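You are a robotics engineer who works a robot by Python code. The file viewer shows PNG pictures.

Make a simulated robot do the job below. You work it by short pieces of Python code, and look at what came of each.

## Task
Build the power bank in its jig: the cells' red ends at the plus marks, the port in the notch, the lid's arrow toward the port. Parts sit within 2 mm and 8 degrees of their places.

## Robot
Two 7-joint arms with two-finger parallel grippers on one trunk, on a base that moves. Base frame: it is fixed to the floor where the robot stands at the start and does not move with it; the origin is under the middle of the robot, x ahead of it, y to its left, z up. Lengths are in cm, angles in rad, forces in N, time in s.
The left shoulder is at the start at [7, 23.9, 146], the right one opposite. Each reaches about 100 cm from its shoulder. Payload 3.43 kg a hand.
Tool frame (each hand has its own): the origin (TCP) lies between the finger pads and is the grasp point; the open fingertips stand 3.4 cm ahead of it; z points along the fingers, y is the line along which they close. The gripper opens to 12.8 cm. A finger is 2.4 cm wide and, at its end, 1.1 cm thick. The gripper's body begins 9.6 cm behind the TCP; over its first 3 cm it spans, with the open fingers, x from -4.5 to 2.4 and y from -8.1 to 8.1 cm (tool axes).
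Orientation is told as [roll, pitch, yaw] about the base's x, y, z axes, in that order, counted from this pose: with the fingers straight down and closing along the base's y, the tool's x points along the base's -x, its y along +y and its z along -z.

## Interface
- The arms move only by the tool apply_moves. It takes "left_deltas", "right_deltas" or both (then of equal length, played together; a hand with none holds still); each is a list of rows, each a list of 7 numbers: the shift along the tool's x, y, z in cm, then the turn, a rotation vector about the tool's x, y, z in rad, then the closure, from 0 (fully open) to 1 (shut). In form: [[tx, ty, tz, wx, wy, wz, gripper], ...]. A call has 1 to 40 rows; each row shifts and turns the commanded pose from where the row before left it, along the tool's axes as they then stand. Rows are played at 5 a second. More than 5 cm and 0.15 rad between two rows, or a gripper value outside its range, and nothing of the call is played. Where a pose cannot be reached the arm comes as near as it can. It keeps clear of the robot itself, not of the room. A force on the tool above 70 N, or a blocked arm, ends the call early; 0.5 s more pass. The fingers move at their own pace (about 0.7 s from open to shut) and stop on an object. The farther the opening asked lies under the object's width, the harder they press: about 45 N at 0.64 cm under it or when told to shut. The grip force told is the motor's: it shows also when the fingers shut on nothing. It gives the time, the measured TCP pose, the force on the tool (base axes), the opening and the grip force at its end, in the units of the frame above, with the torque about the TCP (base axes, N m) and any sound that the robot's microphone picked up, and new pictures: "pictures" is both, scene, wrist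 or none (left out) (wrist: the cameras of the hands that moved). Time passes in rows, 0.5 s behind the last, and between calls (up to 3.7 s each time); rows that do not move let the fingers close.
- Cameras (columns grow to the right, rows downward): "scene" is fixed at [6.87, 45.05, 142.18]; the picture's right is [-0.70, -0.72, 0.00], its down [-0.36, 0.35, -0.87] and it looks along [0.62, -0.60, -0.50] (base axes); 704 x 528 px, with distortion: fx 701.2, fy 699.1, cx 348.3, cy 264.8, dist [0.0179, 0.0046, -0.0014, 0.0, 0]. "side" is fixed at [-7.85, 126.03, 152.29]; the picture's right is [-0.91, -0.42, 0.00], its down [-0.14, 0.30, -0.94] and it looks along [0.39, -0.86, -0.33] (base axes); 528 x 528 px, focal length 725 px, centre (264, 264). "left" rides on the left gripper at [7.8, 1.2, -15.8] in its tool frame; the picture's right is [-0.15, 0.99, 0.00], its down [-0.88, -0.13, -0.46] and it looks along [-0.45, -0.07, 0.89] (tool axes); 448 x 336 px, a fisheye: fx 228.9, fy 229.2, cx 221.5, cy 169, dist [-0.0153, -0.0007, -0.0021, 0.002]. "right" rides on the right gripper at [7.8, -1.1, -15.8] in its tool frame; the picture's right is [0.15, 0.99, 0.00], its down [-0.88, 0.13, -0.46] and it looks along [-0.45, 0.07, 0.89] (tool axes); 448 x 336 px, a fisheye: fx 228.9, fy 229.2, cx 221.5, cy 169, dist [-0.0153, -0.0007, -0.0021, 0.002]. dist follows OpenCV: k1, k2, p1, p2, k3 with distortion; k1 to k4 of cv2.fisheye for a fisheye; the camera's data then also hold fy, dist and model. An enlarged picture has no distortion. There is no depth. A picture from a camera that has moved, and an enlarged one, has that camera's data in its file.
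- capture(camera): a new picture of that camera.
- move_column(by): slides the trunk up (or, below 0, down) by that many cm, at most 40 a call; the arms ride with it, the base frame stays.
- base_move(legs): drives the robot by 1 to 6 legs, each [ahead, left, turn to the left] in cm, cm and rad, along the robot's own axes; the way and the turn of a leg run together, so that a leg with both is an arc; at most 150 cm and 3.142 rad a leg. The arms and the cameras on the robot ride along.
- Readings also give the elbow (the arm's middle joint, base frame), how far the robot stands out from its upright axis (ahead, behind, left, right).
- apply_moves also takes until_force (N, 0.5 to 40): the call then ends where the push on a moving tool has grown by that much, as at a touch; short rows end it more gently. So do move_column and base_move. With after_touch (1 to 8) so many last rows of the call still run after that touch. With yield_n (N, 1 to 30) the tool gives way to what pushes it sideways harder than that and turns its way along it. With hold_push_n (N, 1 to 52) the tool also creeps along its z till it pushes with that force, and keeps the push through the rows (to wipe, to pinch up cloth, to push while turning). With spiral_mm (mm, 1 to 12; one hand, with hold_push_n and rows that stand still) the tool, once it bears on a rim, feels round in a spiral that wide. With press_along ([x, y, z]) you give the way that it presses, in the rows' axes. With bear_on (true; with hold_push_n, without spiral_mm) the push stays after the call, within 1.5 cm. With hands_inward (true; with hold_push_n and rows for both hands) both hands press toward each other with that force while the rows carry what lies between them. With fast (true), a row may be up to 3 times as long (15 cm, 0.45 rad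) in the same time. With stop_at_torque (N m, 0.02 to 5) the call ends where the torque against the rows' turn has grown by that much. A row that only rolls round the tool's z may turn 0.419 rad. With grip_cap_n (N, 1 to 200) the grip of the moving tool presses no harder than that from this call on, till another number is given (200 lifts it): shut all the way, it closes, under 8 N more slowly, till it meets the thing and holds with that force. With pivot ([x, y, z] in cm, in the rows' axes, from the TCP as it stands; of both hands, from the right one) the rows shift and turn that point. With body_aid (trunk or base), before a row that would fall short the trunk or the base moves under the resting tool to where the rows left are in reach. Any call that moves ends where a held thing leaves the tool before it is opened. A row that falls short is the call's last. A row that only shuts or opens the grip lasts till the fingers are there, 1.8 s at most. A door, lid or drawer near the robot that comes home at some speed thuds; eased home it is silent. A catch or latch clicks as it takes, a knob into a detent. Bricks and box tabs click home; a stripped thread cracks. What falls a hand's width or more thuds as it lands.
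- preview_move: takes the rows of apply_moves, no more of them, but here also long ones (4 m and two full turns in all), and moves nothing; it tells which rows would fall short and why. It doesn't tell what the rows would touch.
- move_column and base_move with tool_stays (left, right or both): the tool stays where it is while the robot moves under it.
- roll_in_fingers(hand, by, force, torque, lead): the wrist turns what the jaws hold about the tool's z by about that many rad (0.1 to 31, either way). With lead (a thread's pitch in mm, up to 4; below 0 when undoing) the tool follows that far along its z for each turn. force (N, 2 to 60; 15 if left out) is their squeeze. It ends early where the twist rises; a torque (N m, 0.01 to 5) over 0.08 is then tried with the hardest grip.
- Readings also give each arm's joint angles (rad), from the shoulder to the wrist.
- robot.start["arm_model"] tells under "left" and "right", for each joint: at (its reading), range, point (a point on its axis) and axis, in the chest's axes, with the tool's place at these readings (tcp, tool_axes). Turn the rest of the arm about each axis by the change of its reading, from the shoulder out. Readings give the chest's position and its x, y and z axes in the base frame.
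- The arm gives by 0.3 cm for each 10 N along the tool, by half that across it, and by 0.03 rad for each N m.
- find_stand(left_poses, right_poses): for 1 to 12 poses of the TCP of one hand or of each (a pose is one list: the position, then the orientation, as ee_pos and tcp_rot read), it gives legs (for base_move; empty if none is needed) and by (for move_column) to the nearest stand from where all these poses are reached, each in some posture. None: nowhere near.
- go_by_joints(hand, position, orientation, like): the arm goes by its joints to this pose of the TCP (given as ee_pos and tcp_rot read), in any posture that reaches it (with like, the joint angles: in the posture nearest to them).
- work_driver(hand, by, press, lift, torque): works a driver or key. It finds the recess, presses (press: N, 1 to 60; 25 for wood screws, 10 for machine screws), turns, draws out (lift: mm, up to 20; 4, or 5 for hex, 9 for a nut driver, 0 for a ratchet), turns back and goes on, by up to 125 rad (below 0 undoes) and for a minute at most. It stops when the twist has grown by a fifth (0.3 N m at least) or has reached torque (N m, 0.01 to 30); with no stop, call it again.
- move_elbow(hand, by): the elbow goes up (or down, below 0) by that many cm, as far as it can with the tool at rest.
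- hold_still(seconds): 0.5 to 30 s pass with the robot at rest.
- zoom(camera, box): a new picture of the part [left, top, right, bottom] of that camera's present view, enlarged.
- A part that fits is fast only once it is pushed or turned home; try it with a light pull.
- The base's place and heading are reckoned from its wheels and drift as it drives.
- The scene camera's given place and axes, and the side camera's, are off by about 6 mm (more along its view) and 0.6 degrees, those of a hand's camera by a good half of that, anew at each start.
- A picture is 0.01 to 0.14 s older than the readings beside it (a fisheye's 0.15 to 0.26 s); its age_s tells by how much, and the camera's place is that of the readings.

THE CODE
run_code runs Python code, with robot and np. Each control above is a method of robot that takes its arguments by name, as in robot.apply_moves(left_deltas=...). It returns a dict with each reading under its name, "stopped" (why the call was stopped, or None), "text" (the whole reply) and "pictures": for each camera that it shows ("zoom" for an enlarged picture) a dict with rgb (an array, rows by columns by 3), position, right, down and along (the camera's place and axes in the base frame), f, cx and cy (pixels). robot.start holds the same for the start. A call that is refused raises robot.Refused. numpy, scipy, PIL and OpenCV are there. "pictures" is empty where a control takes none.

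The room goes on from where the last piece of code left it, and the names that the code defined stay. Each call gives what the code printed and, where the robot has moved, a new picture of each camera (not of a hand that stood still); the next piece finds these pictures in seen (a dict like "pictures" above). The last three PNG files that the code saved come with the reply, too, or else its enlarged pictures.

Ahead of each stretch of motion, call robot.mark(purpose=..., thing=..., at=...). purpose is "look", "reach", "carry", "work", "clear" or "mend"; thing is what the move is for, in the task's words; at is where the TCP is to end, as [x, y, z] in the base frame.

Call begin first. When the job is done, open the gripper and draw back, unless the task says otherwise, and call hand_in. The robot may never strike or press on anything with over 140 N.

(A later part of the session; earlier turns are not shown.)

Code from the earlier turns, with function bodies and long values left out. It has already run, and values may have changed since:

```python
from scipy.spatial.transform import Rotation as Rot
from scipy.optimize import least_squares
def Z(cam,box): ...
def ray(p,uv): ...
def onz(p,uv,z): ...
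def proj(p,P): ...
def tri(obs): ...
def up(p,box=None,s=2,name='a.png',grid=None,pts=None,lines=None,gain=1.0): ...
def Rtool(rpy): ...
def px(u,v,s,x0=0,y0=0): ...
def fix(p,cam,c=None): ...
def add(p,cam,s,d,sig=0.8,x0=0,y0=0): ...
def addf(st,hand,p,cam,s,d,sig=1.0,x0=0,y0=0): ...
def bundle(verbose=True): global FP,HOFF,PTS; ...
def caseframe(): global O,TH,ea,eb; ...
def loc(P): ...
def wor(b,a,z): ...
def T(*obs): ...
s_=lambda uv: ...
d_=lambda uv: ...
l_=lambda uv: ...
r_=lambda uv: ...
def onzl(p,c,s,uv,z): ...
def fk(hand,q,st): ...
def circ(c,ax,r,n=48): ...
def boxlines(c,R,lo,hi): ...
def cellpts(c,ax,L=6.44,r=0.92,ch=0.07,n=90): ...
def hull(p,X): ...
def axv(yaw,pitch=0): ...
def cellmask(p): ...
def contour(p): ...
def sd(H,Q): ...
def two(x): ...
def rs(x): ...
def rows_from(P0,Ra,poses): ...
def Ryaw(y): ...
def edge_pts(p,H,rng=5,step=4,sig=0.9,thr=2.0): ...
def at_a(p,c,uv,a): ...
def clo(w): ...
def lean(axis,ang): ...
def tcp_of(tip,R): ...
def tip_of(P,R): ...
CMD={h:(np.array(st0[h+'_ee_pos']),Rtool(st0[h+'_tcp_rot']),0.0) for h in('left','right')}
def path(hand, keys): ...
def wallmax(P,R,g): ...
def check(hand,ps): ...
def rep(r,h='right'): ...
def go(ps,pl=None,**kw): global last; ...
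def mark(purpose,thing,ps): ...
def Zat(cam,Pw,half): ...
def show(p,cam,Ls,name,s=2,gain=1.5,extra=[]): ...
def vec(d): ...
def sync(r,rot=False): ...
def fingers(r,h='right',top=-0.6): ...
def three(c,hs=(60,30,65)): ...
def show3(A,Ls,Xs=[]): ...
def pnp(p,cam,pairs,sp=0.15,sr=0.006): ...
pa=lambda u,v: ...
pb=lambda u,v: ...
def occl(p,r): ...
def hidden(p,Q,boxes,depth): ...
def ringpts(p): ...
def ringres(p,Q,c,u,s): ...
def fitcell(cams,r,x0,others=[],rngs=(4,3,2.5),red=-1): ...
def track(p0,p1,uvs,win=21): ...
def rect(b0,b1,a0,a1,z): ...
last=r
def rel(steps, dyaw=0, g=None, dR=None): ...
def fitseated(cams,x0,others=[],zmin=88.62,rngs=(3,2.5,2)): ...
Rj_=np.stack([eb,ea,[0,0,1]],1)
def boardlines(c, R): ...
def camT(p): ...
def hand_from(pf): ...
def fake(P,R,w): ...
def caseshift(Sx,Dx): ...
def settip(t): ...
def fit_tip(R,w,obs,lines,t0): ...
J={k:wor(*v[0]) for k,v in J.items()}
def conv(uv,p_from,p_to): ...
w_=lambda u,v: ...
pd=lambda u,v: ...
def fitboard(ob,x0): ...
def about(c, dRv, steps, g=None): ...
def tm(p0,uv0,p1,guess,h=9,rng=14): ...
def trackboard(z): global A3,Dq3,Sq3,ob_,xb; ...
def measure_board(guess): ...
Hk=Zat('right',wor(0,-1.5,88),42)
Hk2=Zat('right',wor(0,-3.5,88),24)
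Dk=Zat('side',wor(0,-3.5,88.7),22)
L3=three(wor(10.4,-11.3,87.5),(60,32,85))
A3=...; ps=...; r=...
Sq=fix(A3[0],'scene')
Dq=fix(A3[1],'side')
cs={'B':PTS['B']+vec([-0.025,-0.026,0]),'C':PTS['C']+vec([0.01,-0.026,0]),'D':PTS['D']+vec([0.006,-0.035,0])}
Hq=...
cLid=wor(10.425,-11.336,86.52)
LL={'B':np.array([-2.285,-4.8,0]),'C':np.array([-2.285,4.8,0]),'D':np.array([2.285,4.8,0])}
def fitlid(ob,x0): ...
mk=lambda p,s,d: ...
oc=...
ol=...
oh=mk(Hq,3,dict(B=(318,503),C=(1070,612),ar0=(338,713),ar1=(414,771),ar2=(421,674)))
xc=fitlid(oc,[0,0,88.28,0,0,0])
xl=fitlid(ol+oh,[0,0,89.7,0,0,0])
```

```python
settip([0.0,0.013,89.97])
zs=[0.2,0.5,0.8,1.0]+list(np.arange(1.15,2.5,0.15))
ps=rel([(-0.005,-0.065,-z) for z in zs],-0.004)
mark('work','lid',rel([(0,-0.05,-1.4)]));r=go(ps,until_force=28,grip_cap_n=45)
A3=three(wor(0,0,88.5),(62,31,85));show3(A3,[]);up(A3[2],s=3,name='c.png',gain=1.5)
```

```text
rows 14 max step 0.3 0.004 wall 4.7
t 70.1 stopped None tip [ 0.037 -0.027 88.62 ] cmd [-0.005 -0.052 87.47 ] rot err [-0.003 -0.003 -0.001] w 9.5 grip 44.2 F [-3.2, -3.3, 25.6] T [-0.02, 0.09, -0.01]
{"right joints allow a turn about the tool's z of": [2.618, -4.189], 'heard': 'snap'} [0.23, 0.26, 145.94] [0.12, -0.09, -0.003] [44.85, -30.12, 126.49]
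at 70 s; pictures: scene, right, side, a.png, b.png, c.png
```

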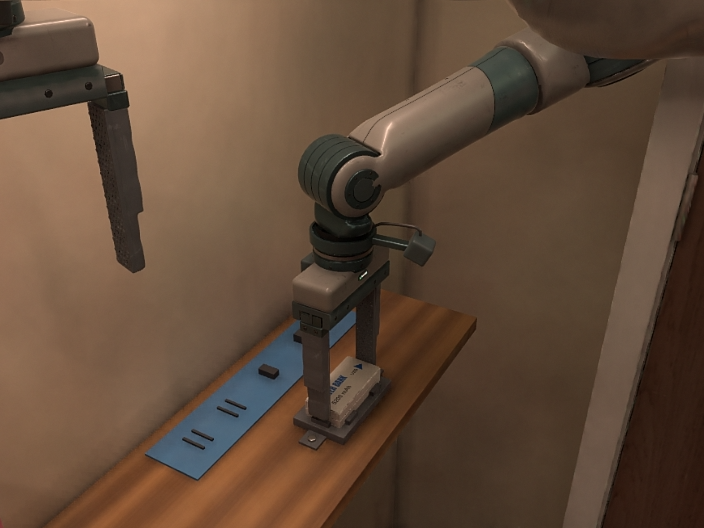

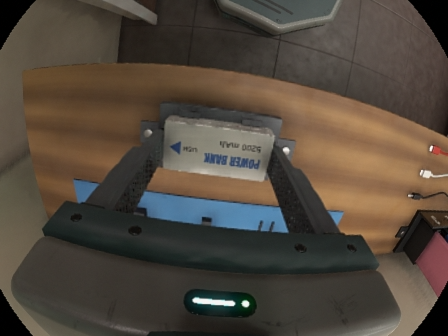

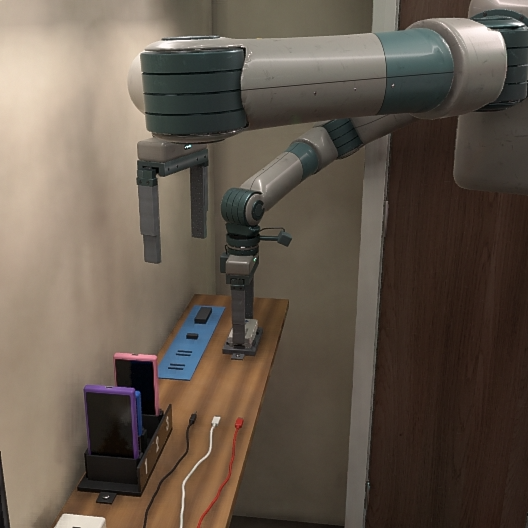

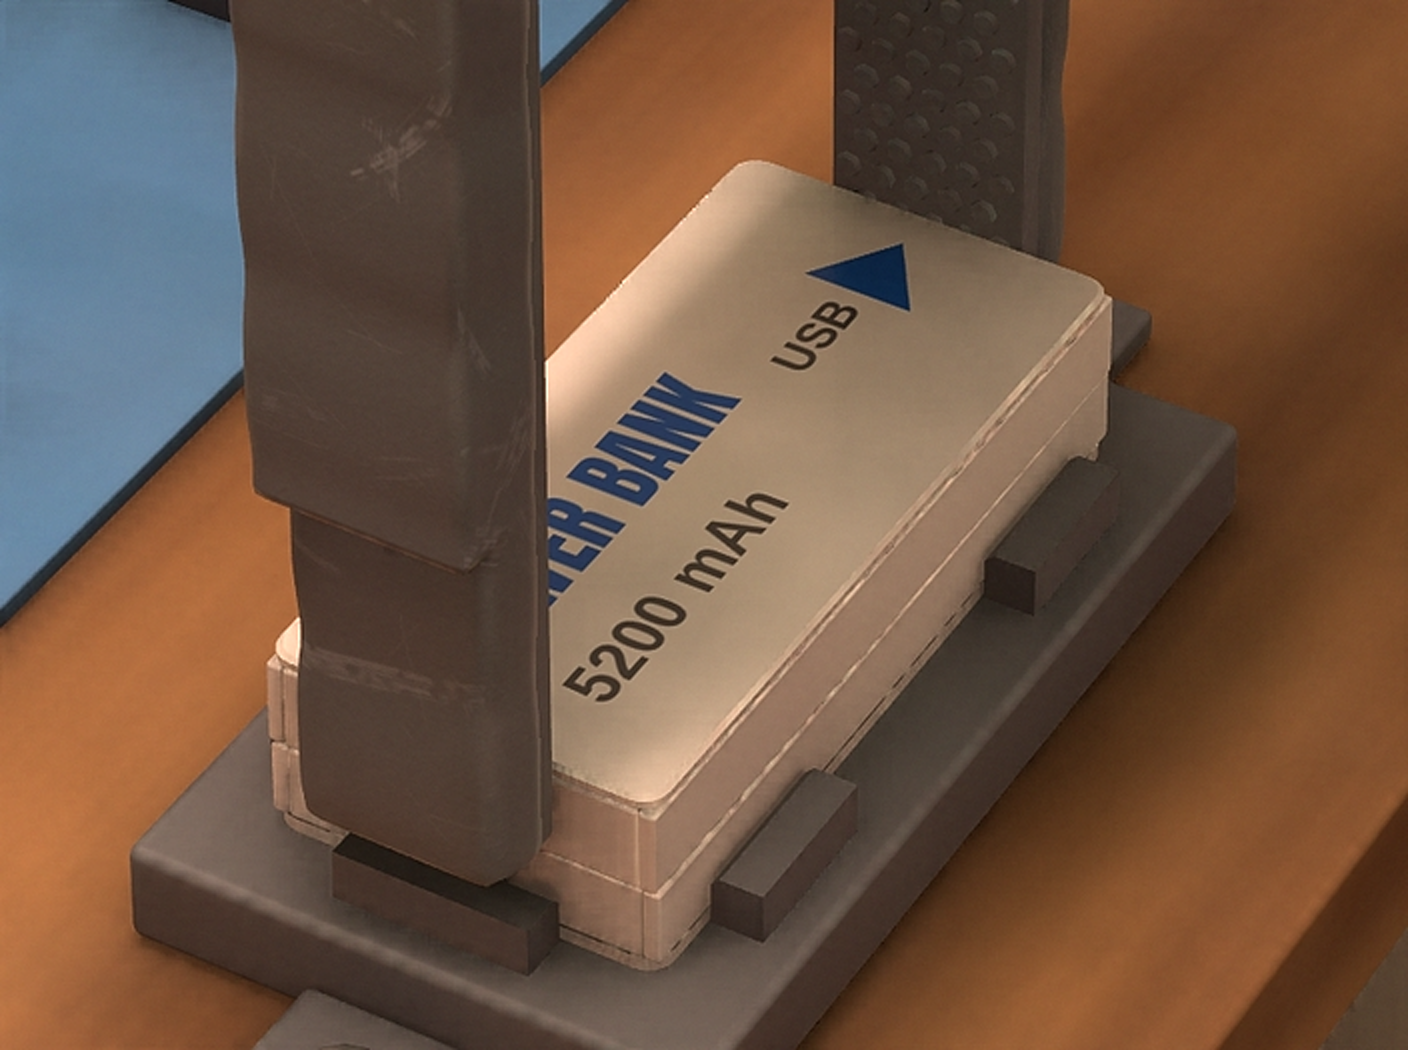

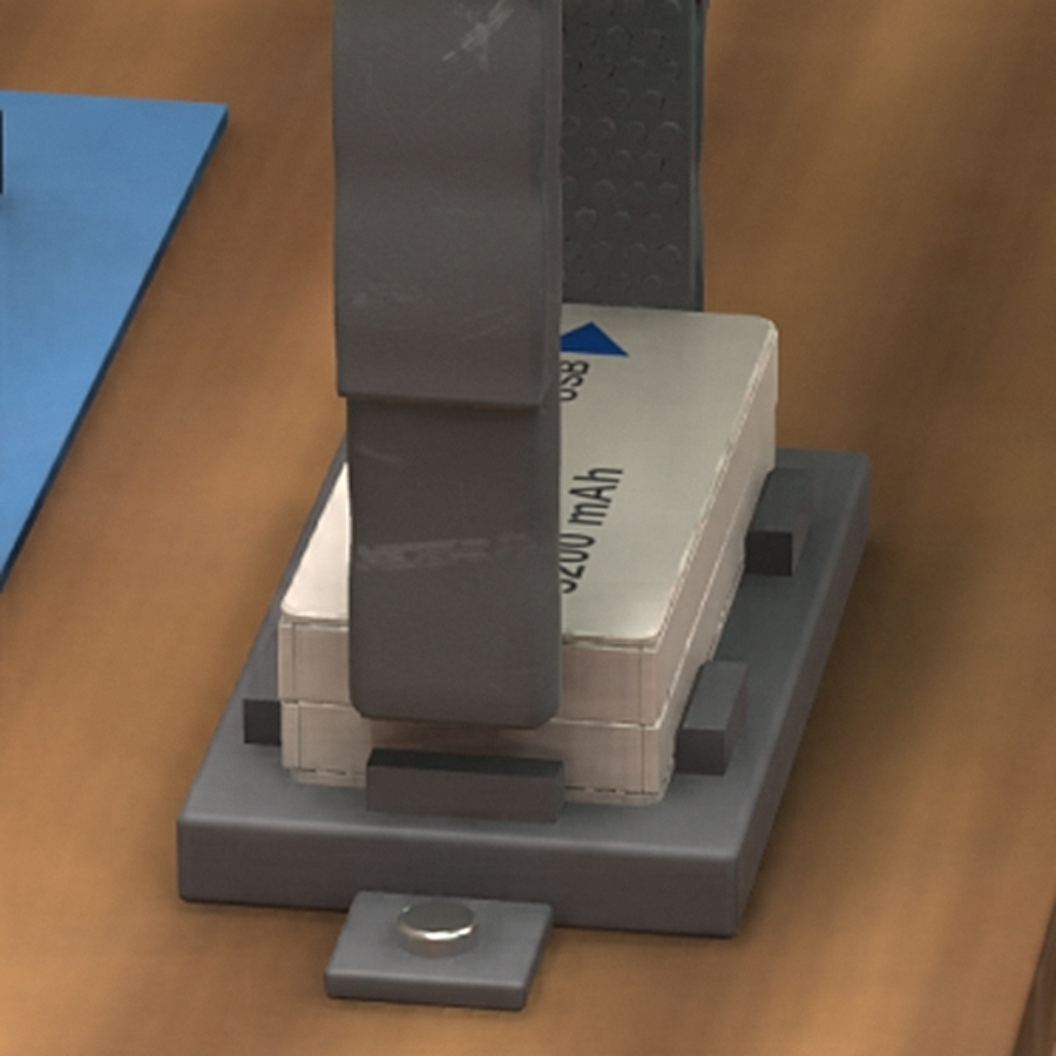

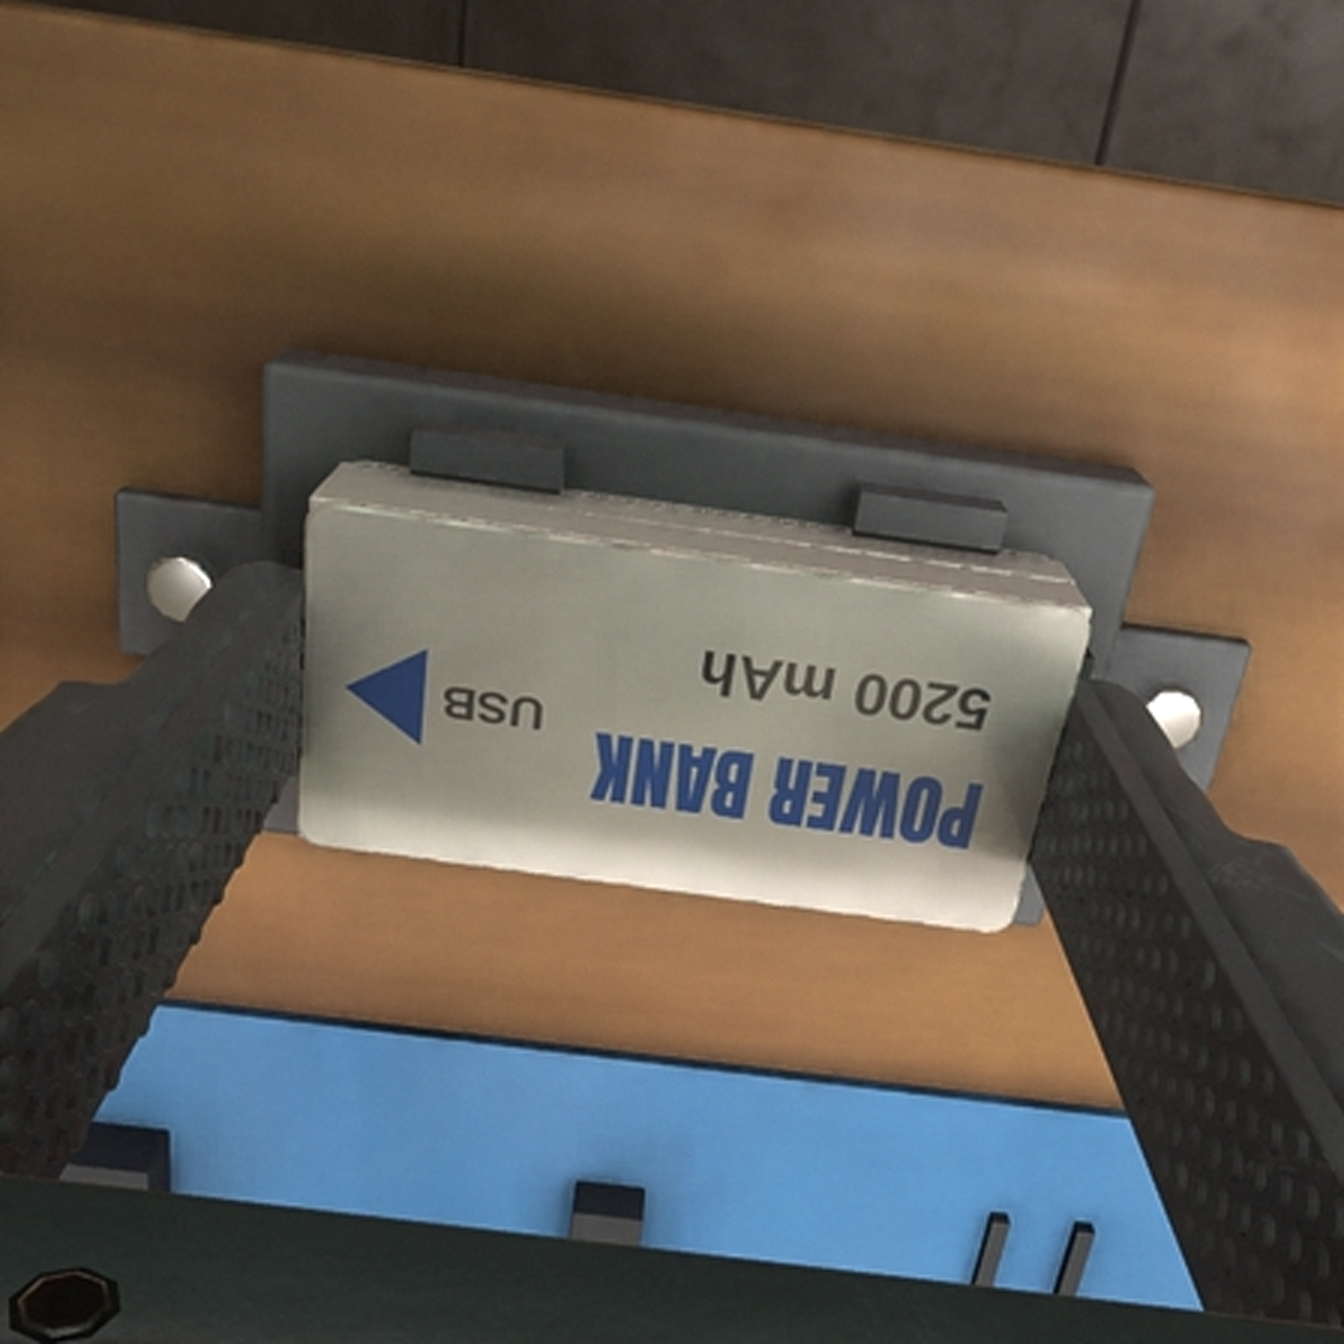

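```python
ps=rel([(0,0,z) for z in(0.45,0.85,1.15,1.33)]);ps+=[ps[-1]]
mark('work','lid',ps);r=go(ps)
P0=A3[0];P1=Zat('scene',wor(0,0,88.5),62)
for n,uv in dict(arrow=(903,243),seam=(659,893),case_bottom=(645,961),jig=(763,905)).items():
    u,c=tm(P0,px(*uv,2),P1,px(*uv,2)-[0,6],7,14);print(n,(u-px(*uv,2)).round(1),round(float(c),2))
up(P1,s=2,name='a.png',gain=1.6)
```

```text
rows 5 max step 0.45 0.0 wall 4.7
t 71.2 stopped None tip [ 0.016 -0.002 88.6  ] cmd [-0.005 -0.052 88.8  ] rot err [-0.004 -0.001 -0.001] w 9.5 grip 44.0 F [0.6, 0.2, -1.7] T [0.0, -0.04, -0.02]
{"right joints allow a turn about the tool's z of": [2.618, -4.189]} [0.62, 0.27, 145.82] [0.12, -0.09, -0.003] [44.93, -30.07, 126.57]
arrow [ 2.1 -2.2] 0.99
seam [ 2.3 -1.8] 0.85
case_bottom [ 3.1 -0.8] 0.84
jig [ 0.  -0.1] 0.99
at 71 s; pictures: scene, side, a.png
```

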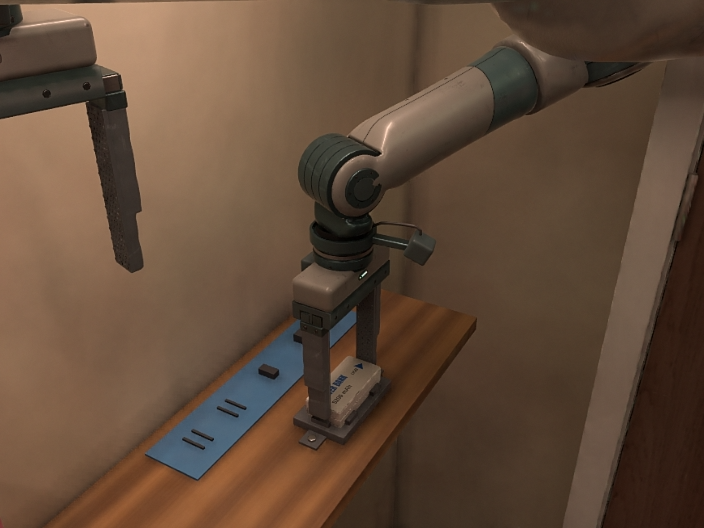

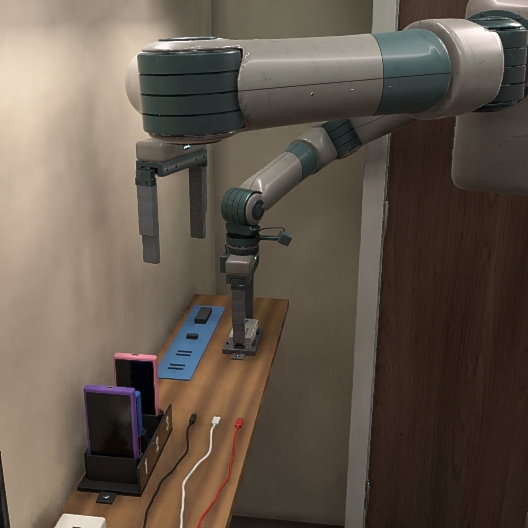

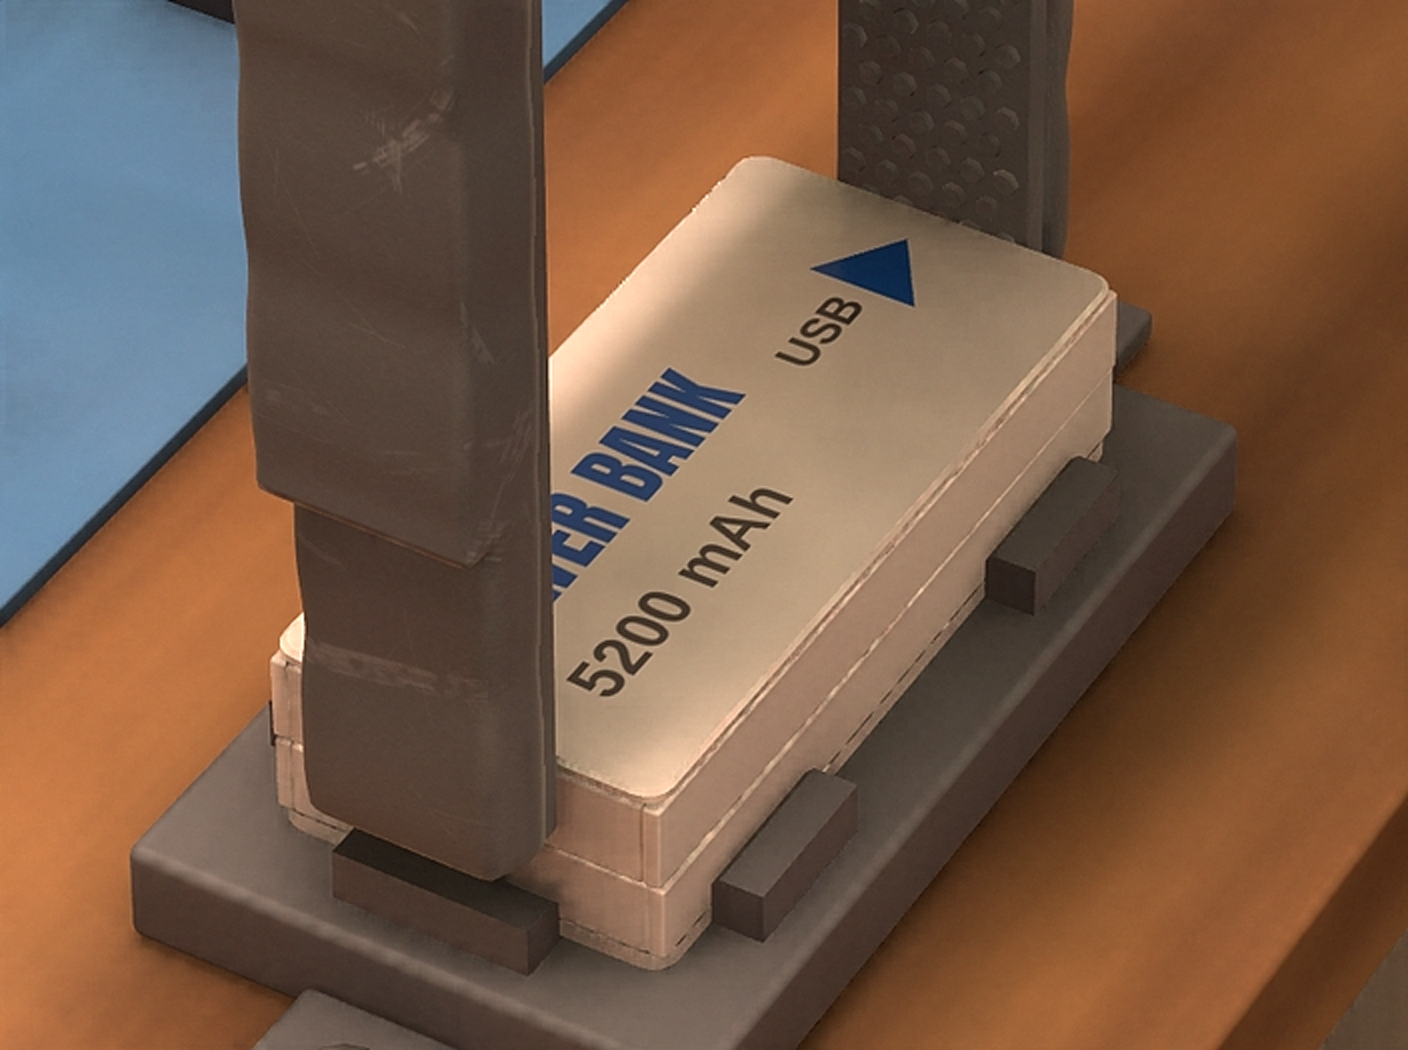

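```python
ps=rel([(0,0,0.22),(0,0,0.22)]);r=go(ps)
P2=Zat('scene',wor(0,0,88.5),62)
for n,uv in dict(arrow=(907,239),seam=(663,889),case_bottom=(650,959),case_far=(1108,440),jig=(763,905)).items():
    u,c=tm(P1,px(*uv,2),P2,px(*uv,2)-[0,4],7,12);print(n,(u-px(*uv,2)).round(1),round(float(c),2))
up(P2,s=2,name='a.png',gain=1.6)
```

```text
rows 2 max step 0.22 0.0 wall 4.7
t 71.8 stopped None tip [ 0.018 -0.014 88.93 ] cmd [-0.005 -0.052 89.02 ] rot err [-0.001 -0.002 -0.001] w 9.5 grip 44.3 F [0.7, 0.8, -1.8] T [0.05, -0.04, 0.0]
{"right joints allow a turn about the tool's z of": [2.618, -4.189]} [0.62, 0.29, 145.84] [0.12, -0.09, -0.003] [44.85, -29.87, 126.56]
arrow [  0.8 -11.2] 0.99
seam [  0.6 -12.2] 0.88
case_bottom [ -0.1 -11.8] 0.86
case_far [  0.7 -11.4] 0.96
jig [-0.  -0.1] 0.99
at 72 s; pictures: scene, side, a.png
```

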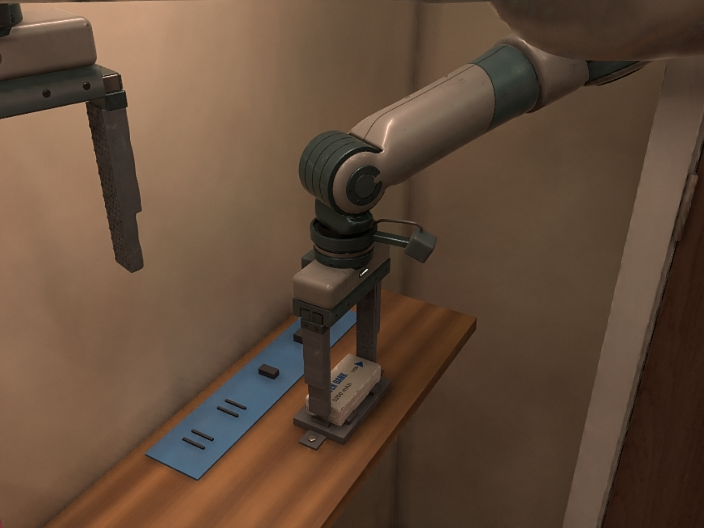

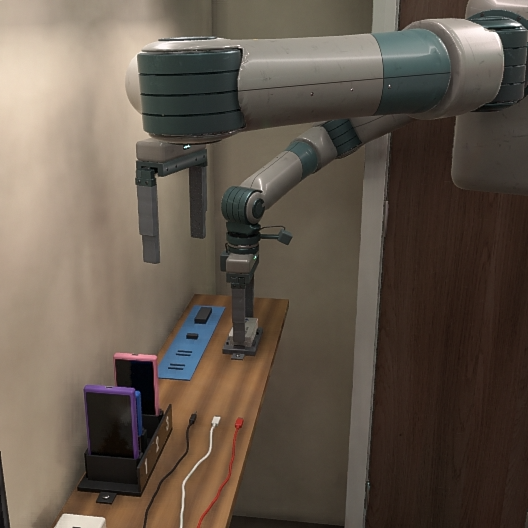

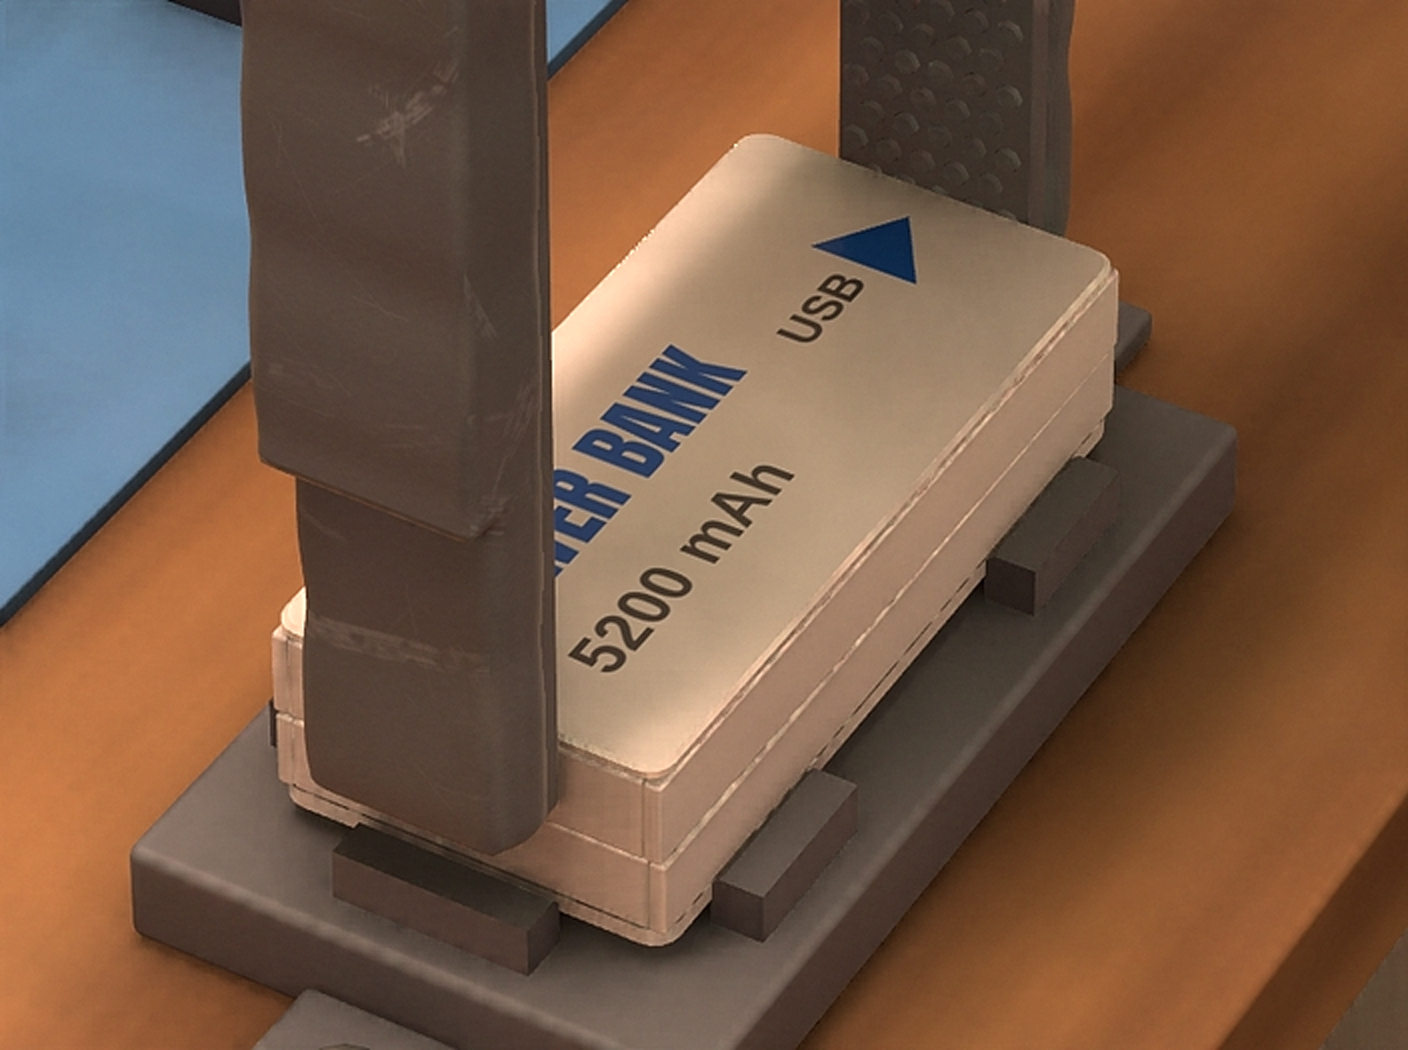

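```python
ps=rel([(0,0.02,-z) for z in(0.2,0.38,0.5)])
mark('carry','power bank',ps);r=go(ps,until_force=8)
t=loc(tip_of(*CMD['right'][:2]));Rn_=CMD['right'][1]
p0=rel([(0,0,0)],g=clo(10.8));save=CMD['right'];CMD['right']=p0[-1]
p1=path('right',[(4,wor(t[0],t[1],92.0),Rn_,clo(12.0)),(11,wor(-2.0,-6.0,101.0),Rn_,0.0)]);CMD['right']=save
mark('clear','power bank',p1);r=go(p0+p1)
Sj3=Z('scene',[288,350,400,434]);Dj3=Z('side',[215,310,270,365]);Hk=Zat('right',wor(0,0,88.5),55)
up(Sj3,s=2,name='a.png',gain=1.4);up(Dj3,s=2,name='b.png',gain=1.3);up(Hk,s=2,name='c.png',gain=1.3)
```

```text
rows 3 max step 0.2 0.0 wall 4.7
t 72.7 stopped None tip [ 0.025  0.078 88.63 ] cmd [-0.005 -0.032 88.52 ] rot err [-0.001 -0.002 -0.001] w 9.5 grip 44.6 F [1.2, 1.4, 1.6] T [0.04, -0.05, 0.02]
{"right joints allow a turn about the tool's z of": [2.618, -4.189]} [0.63, 0.12, 145.73] [0.12, -0.09, -0.003] [44.73, -30.25, 126.52]
rows 12 max step 2.08 0.0 wall 4.7
t 76.7 stopped stopped in row 12 (right hand): the arm was blocked (upper arm on something outside); the commanded pose is now the measured one tip [-1.047 -2.126 99.46 ] cmd [ -2.  -6. 101.] rot err [ 0.007 -0.007  0.016] w 12.8 grip 0.0 F [-0.3, 0.8, -0.5] T [-0.02, 0.02, 0.0]
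{"right joints allow a turn about the tool's z of": [2.269, -4.189], 'the right upper arm leant on something, up to 66 N': '', 'hardest press of base, trunk or arm so far': '65 N', 'stops so far': 1, 'stopped in row 12 (right hand)': 'the arm was blocked (upper arm on something outside); the commanded pose is now the measured one'} [0.59, 0.37, 145.88] [0.17, 0.23, 0.001] [46.47, -34.49, 132.36]
time: 76.7
left_ee_pos: [49.83, 33.13, 120.29]
left_tcp_rot: [-0.001, 0.001, 0.0]
left_force: [0.0, -1.0, 0.0]
left_ft_torque: [0.0, 0.01, -0.02]
left_gripper_width: 12.78
left_grip_force: 0.2
left_joint angles: [1.527, 1.084, -1.567, 2.138, -1.609, 1.552, -2.089]
left_elbow: [29.85, 60.35, 144.78]
right_ee_pos: [53.67, -1.45, 102.86]
right_tcp_rot: [0.005, -0.009, 0.304]
right_force: [-0.3, 0.8, -0.5]
right_ft_torque: [-0.02, 0.02, 0.0]
right_gripper_width: 12.8
right_grip_force: 0.0
right_joint angles: [1.25, 0.33, -1.669, 1.751, 1.223, -1.421, 1.157]
right_elbow: [46.47, -34.49, 132.36]
right joints allow a turn about the tool's z of: [2.269, -4.189]
the right upper arm leant on something, up to 66 N
trunk travel left (down, up): [-93.9, 0.1]
robot x, y, heading: [0.17, 0.23, 0.001]
stands out: [58.4, 29.9, 67.8, 40.8]
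chest position: [0.59, 0.37, 145.88]
chest axes: [[1.0, 0.0013, -0.0036], [-0.0013, 1.0, -0.0025], [0.0036, 0.0025, 1.0]]
hardest press of base, trunk or arm so far: 65 N
stops so far: 1
stopped in row 12 (right hand): the arm was blocked (upper arm on something outside); the commanded pose is now the measured one
at 77 s; hardest press of base, trunk or arm so far: 65 N; pictures: scene, right, side, a.png, b.png, c.png
```

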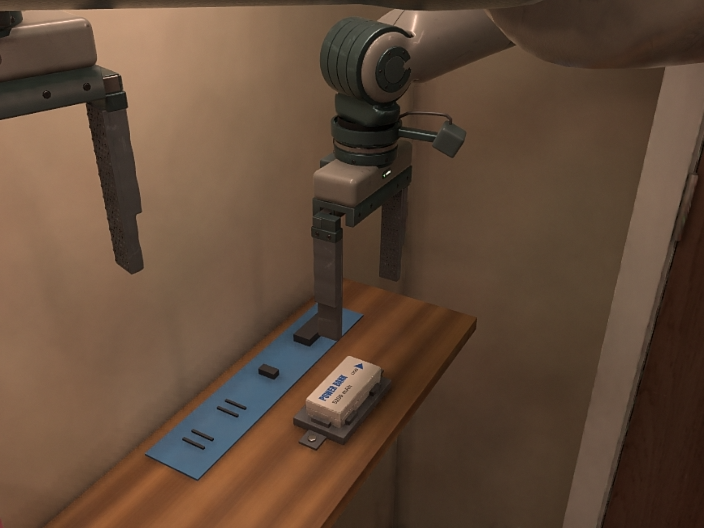

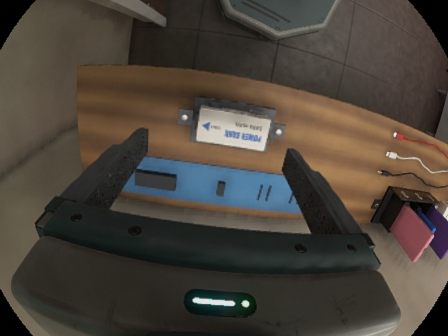

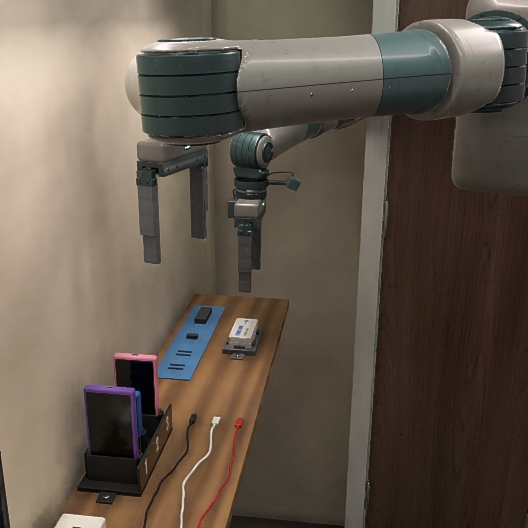

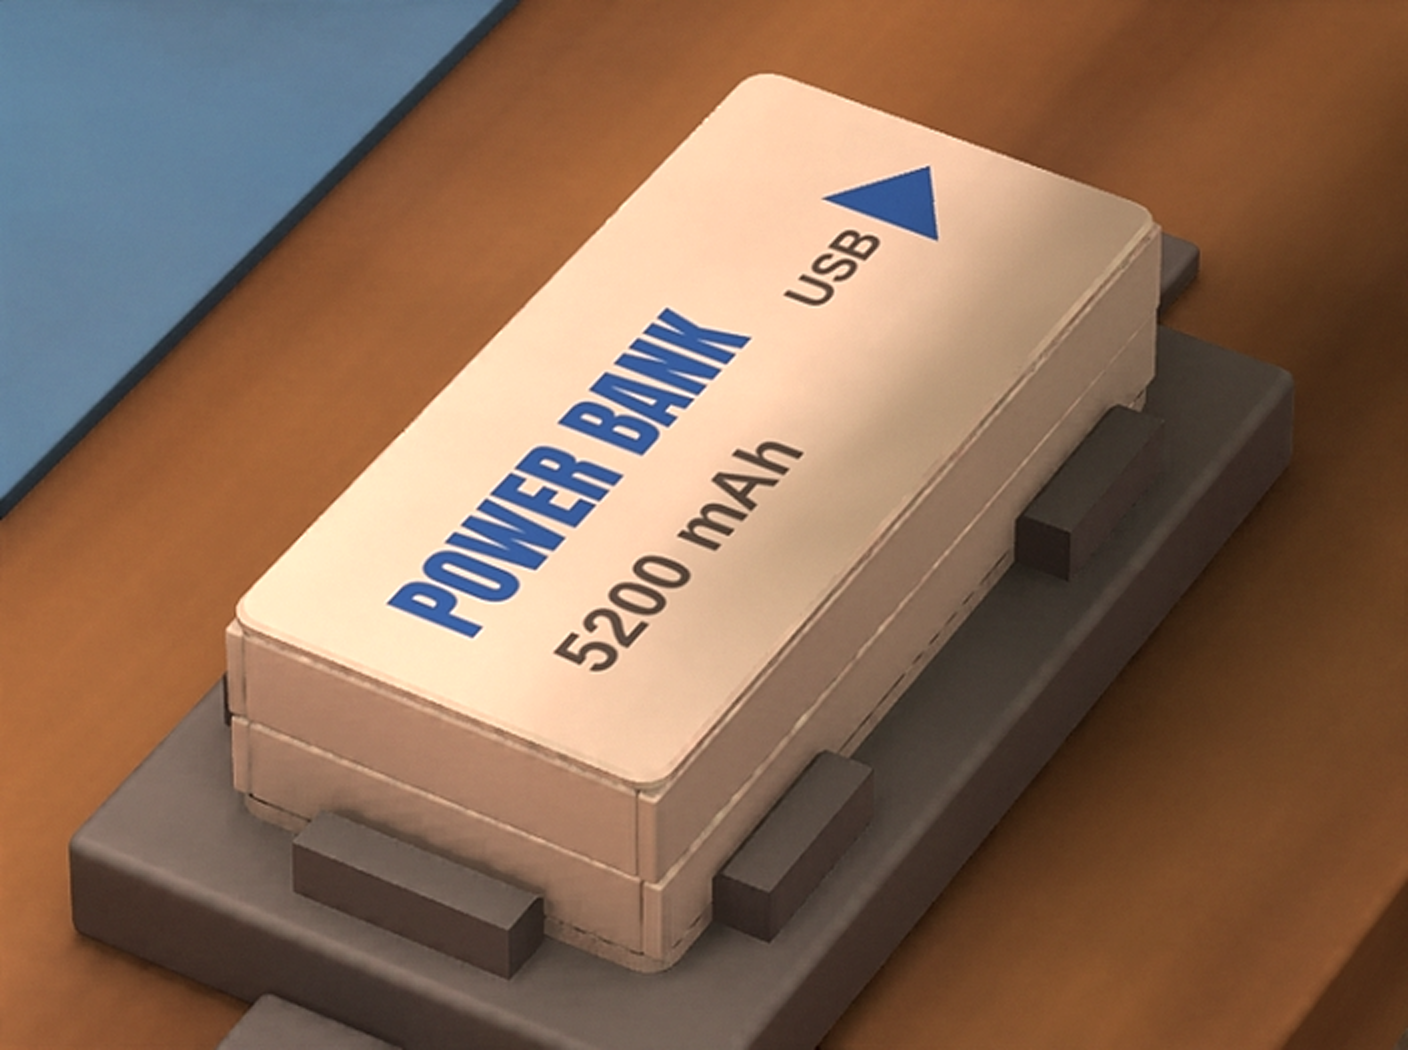

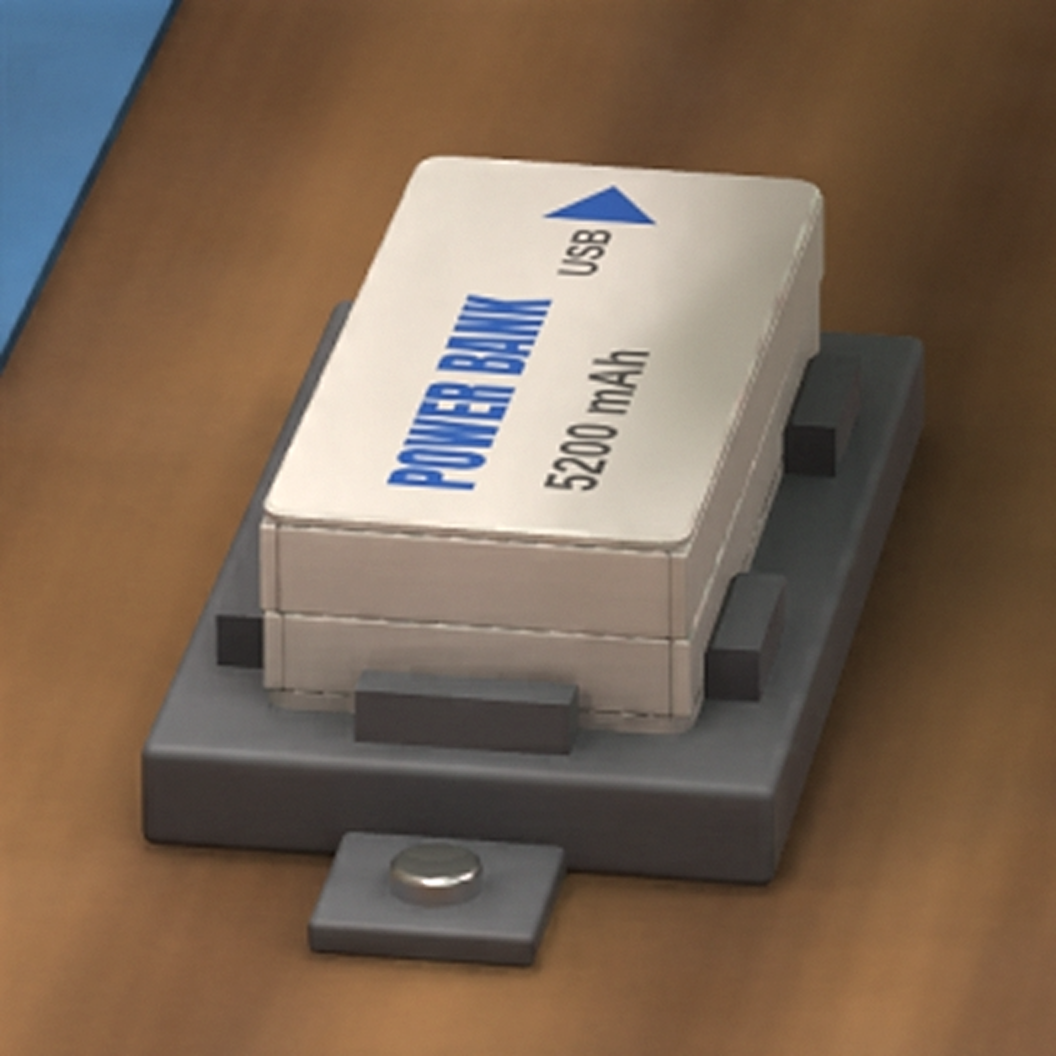

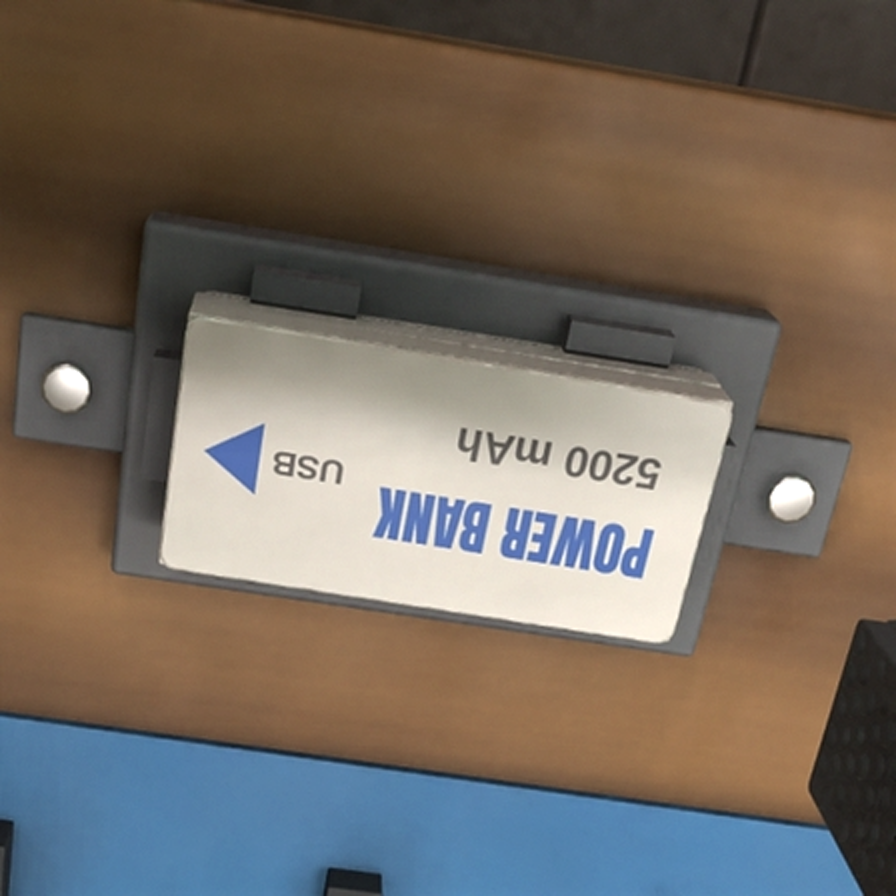

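```python
pts,axs,tcp,Rt=fk('right',last['right_joint angles'],last);print([loc(p) for p in pts])
S0=fix(robot.start['pictures']['scene'],'scene');D0=fix(robot.start['pictures']['side'],'side')
def vline(o1,o2):
    (a,d),(b,e)=ray(*o1),ray(*o2);t=np.linalg.solve(np.c_[d[:2],-e[:2]],(b-a)[:2]);X=a+t[0]*d;return X,loc(X)
print('frame left edge',vline((S0,(612,300)),(D0,(359,300))));print('frame right edge',vline((S0,(660,300)),(D0,(380,300))))
E1=Z('side',[280,0,480,200]);E2=Z('scene',[480,0,704,168]);E3=Z('right',[40,0,200,110])
up(E1,s=2,name='a.png',gain=1.5,pts=proj(fix(E1,'side'),pts));up(E2,s=2,name='b.png',gain=1.8);up(E3,s=2,name='c.png',gain=1.6)
```

```text
[array([-49.976,  -2.516, 145.958]), array([-52.175,  -9.801, 145.968]), array([-42.339, -17.133, 142.151]), array([-17.622, -31.568, 132.602]), array([-10.66 , -23.113, 130.031]), array([ -1.739,  -2.277, 126.821]), array([ -1.662,  -2.252, 121.322])]
frame left edge (array([ 39.684, -33.646,  92.653]), array([-23.819, -28.883,  92.653]))
frame right edge (array([ 36.453, -41.203,  90.873]), array([-29.107, -35.174,  90.873]))
at 77 s; hardest press of base, trunk or arm so far: 65 N; pictures: a.png, b.png, c.png
```

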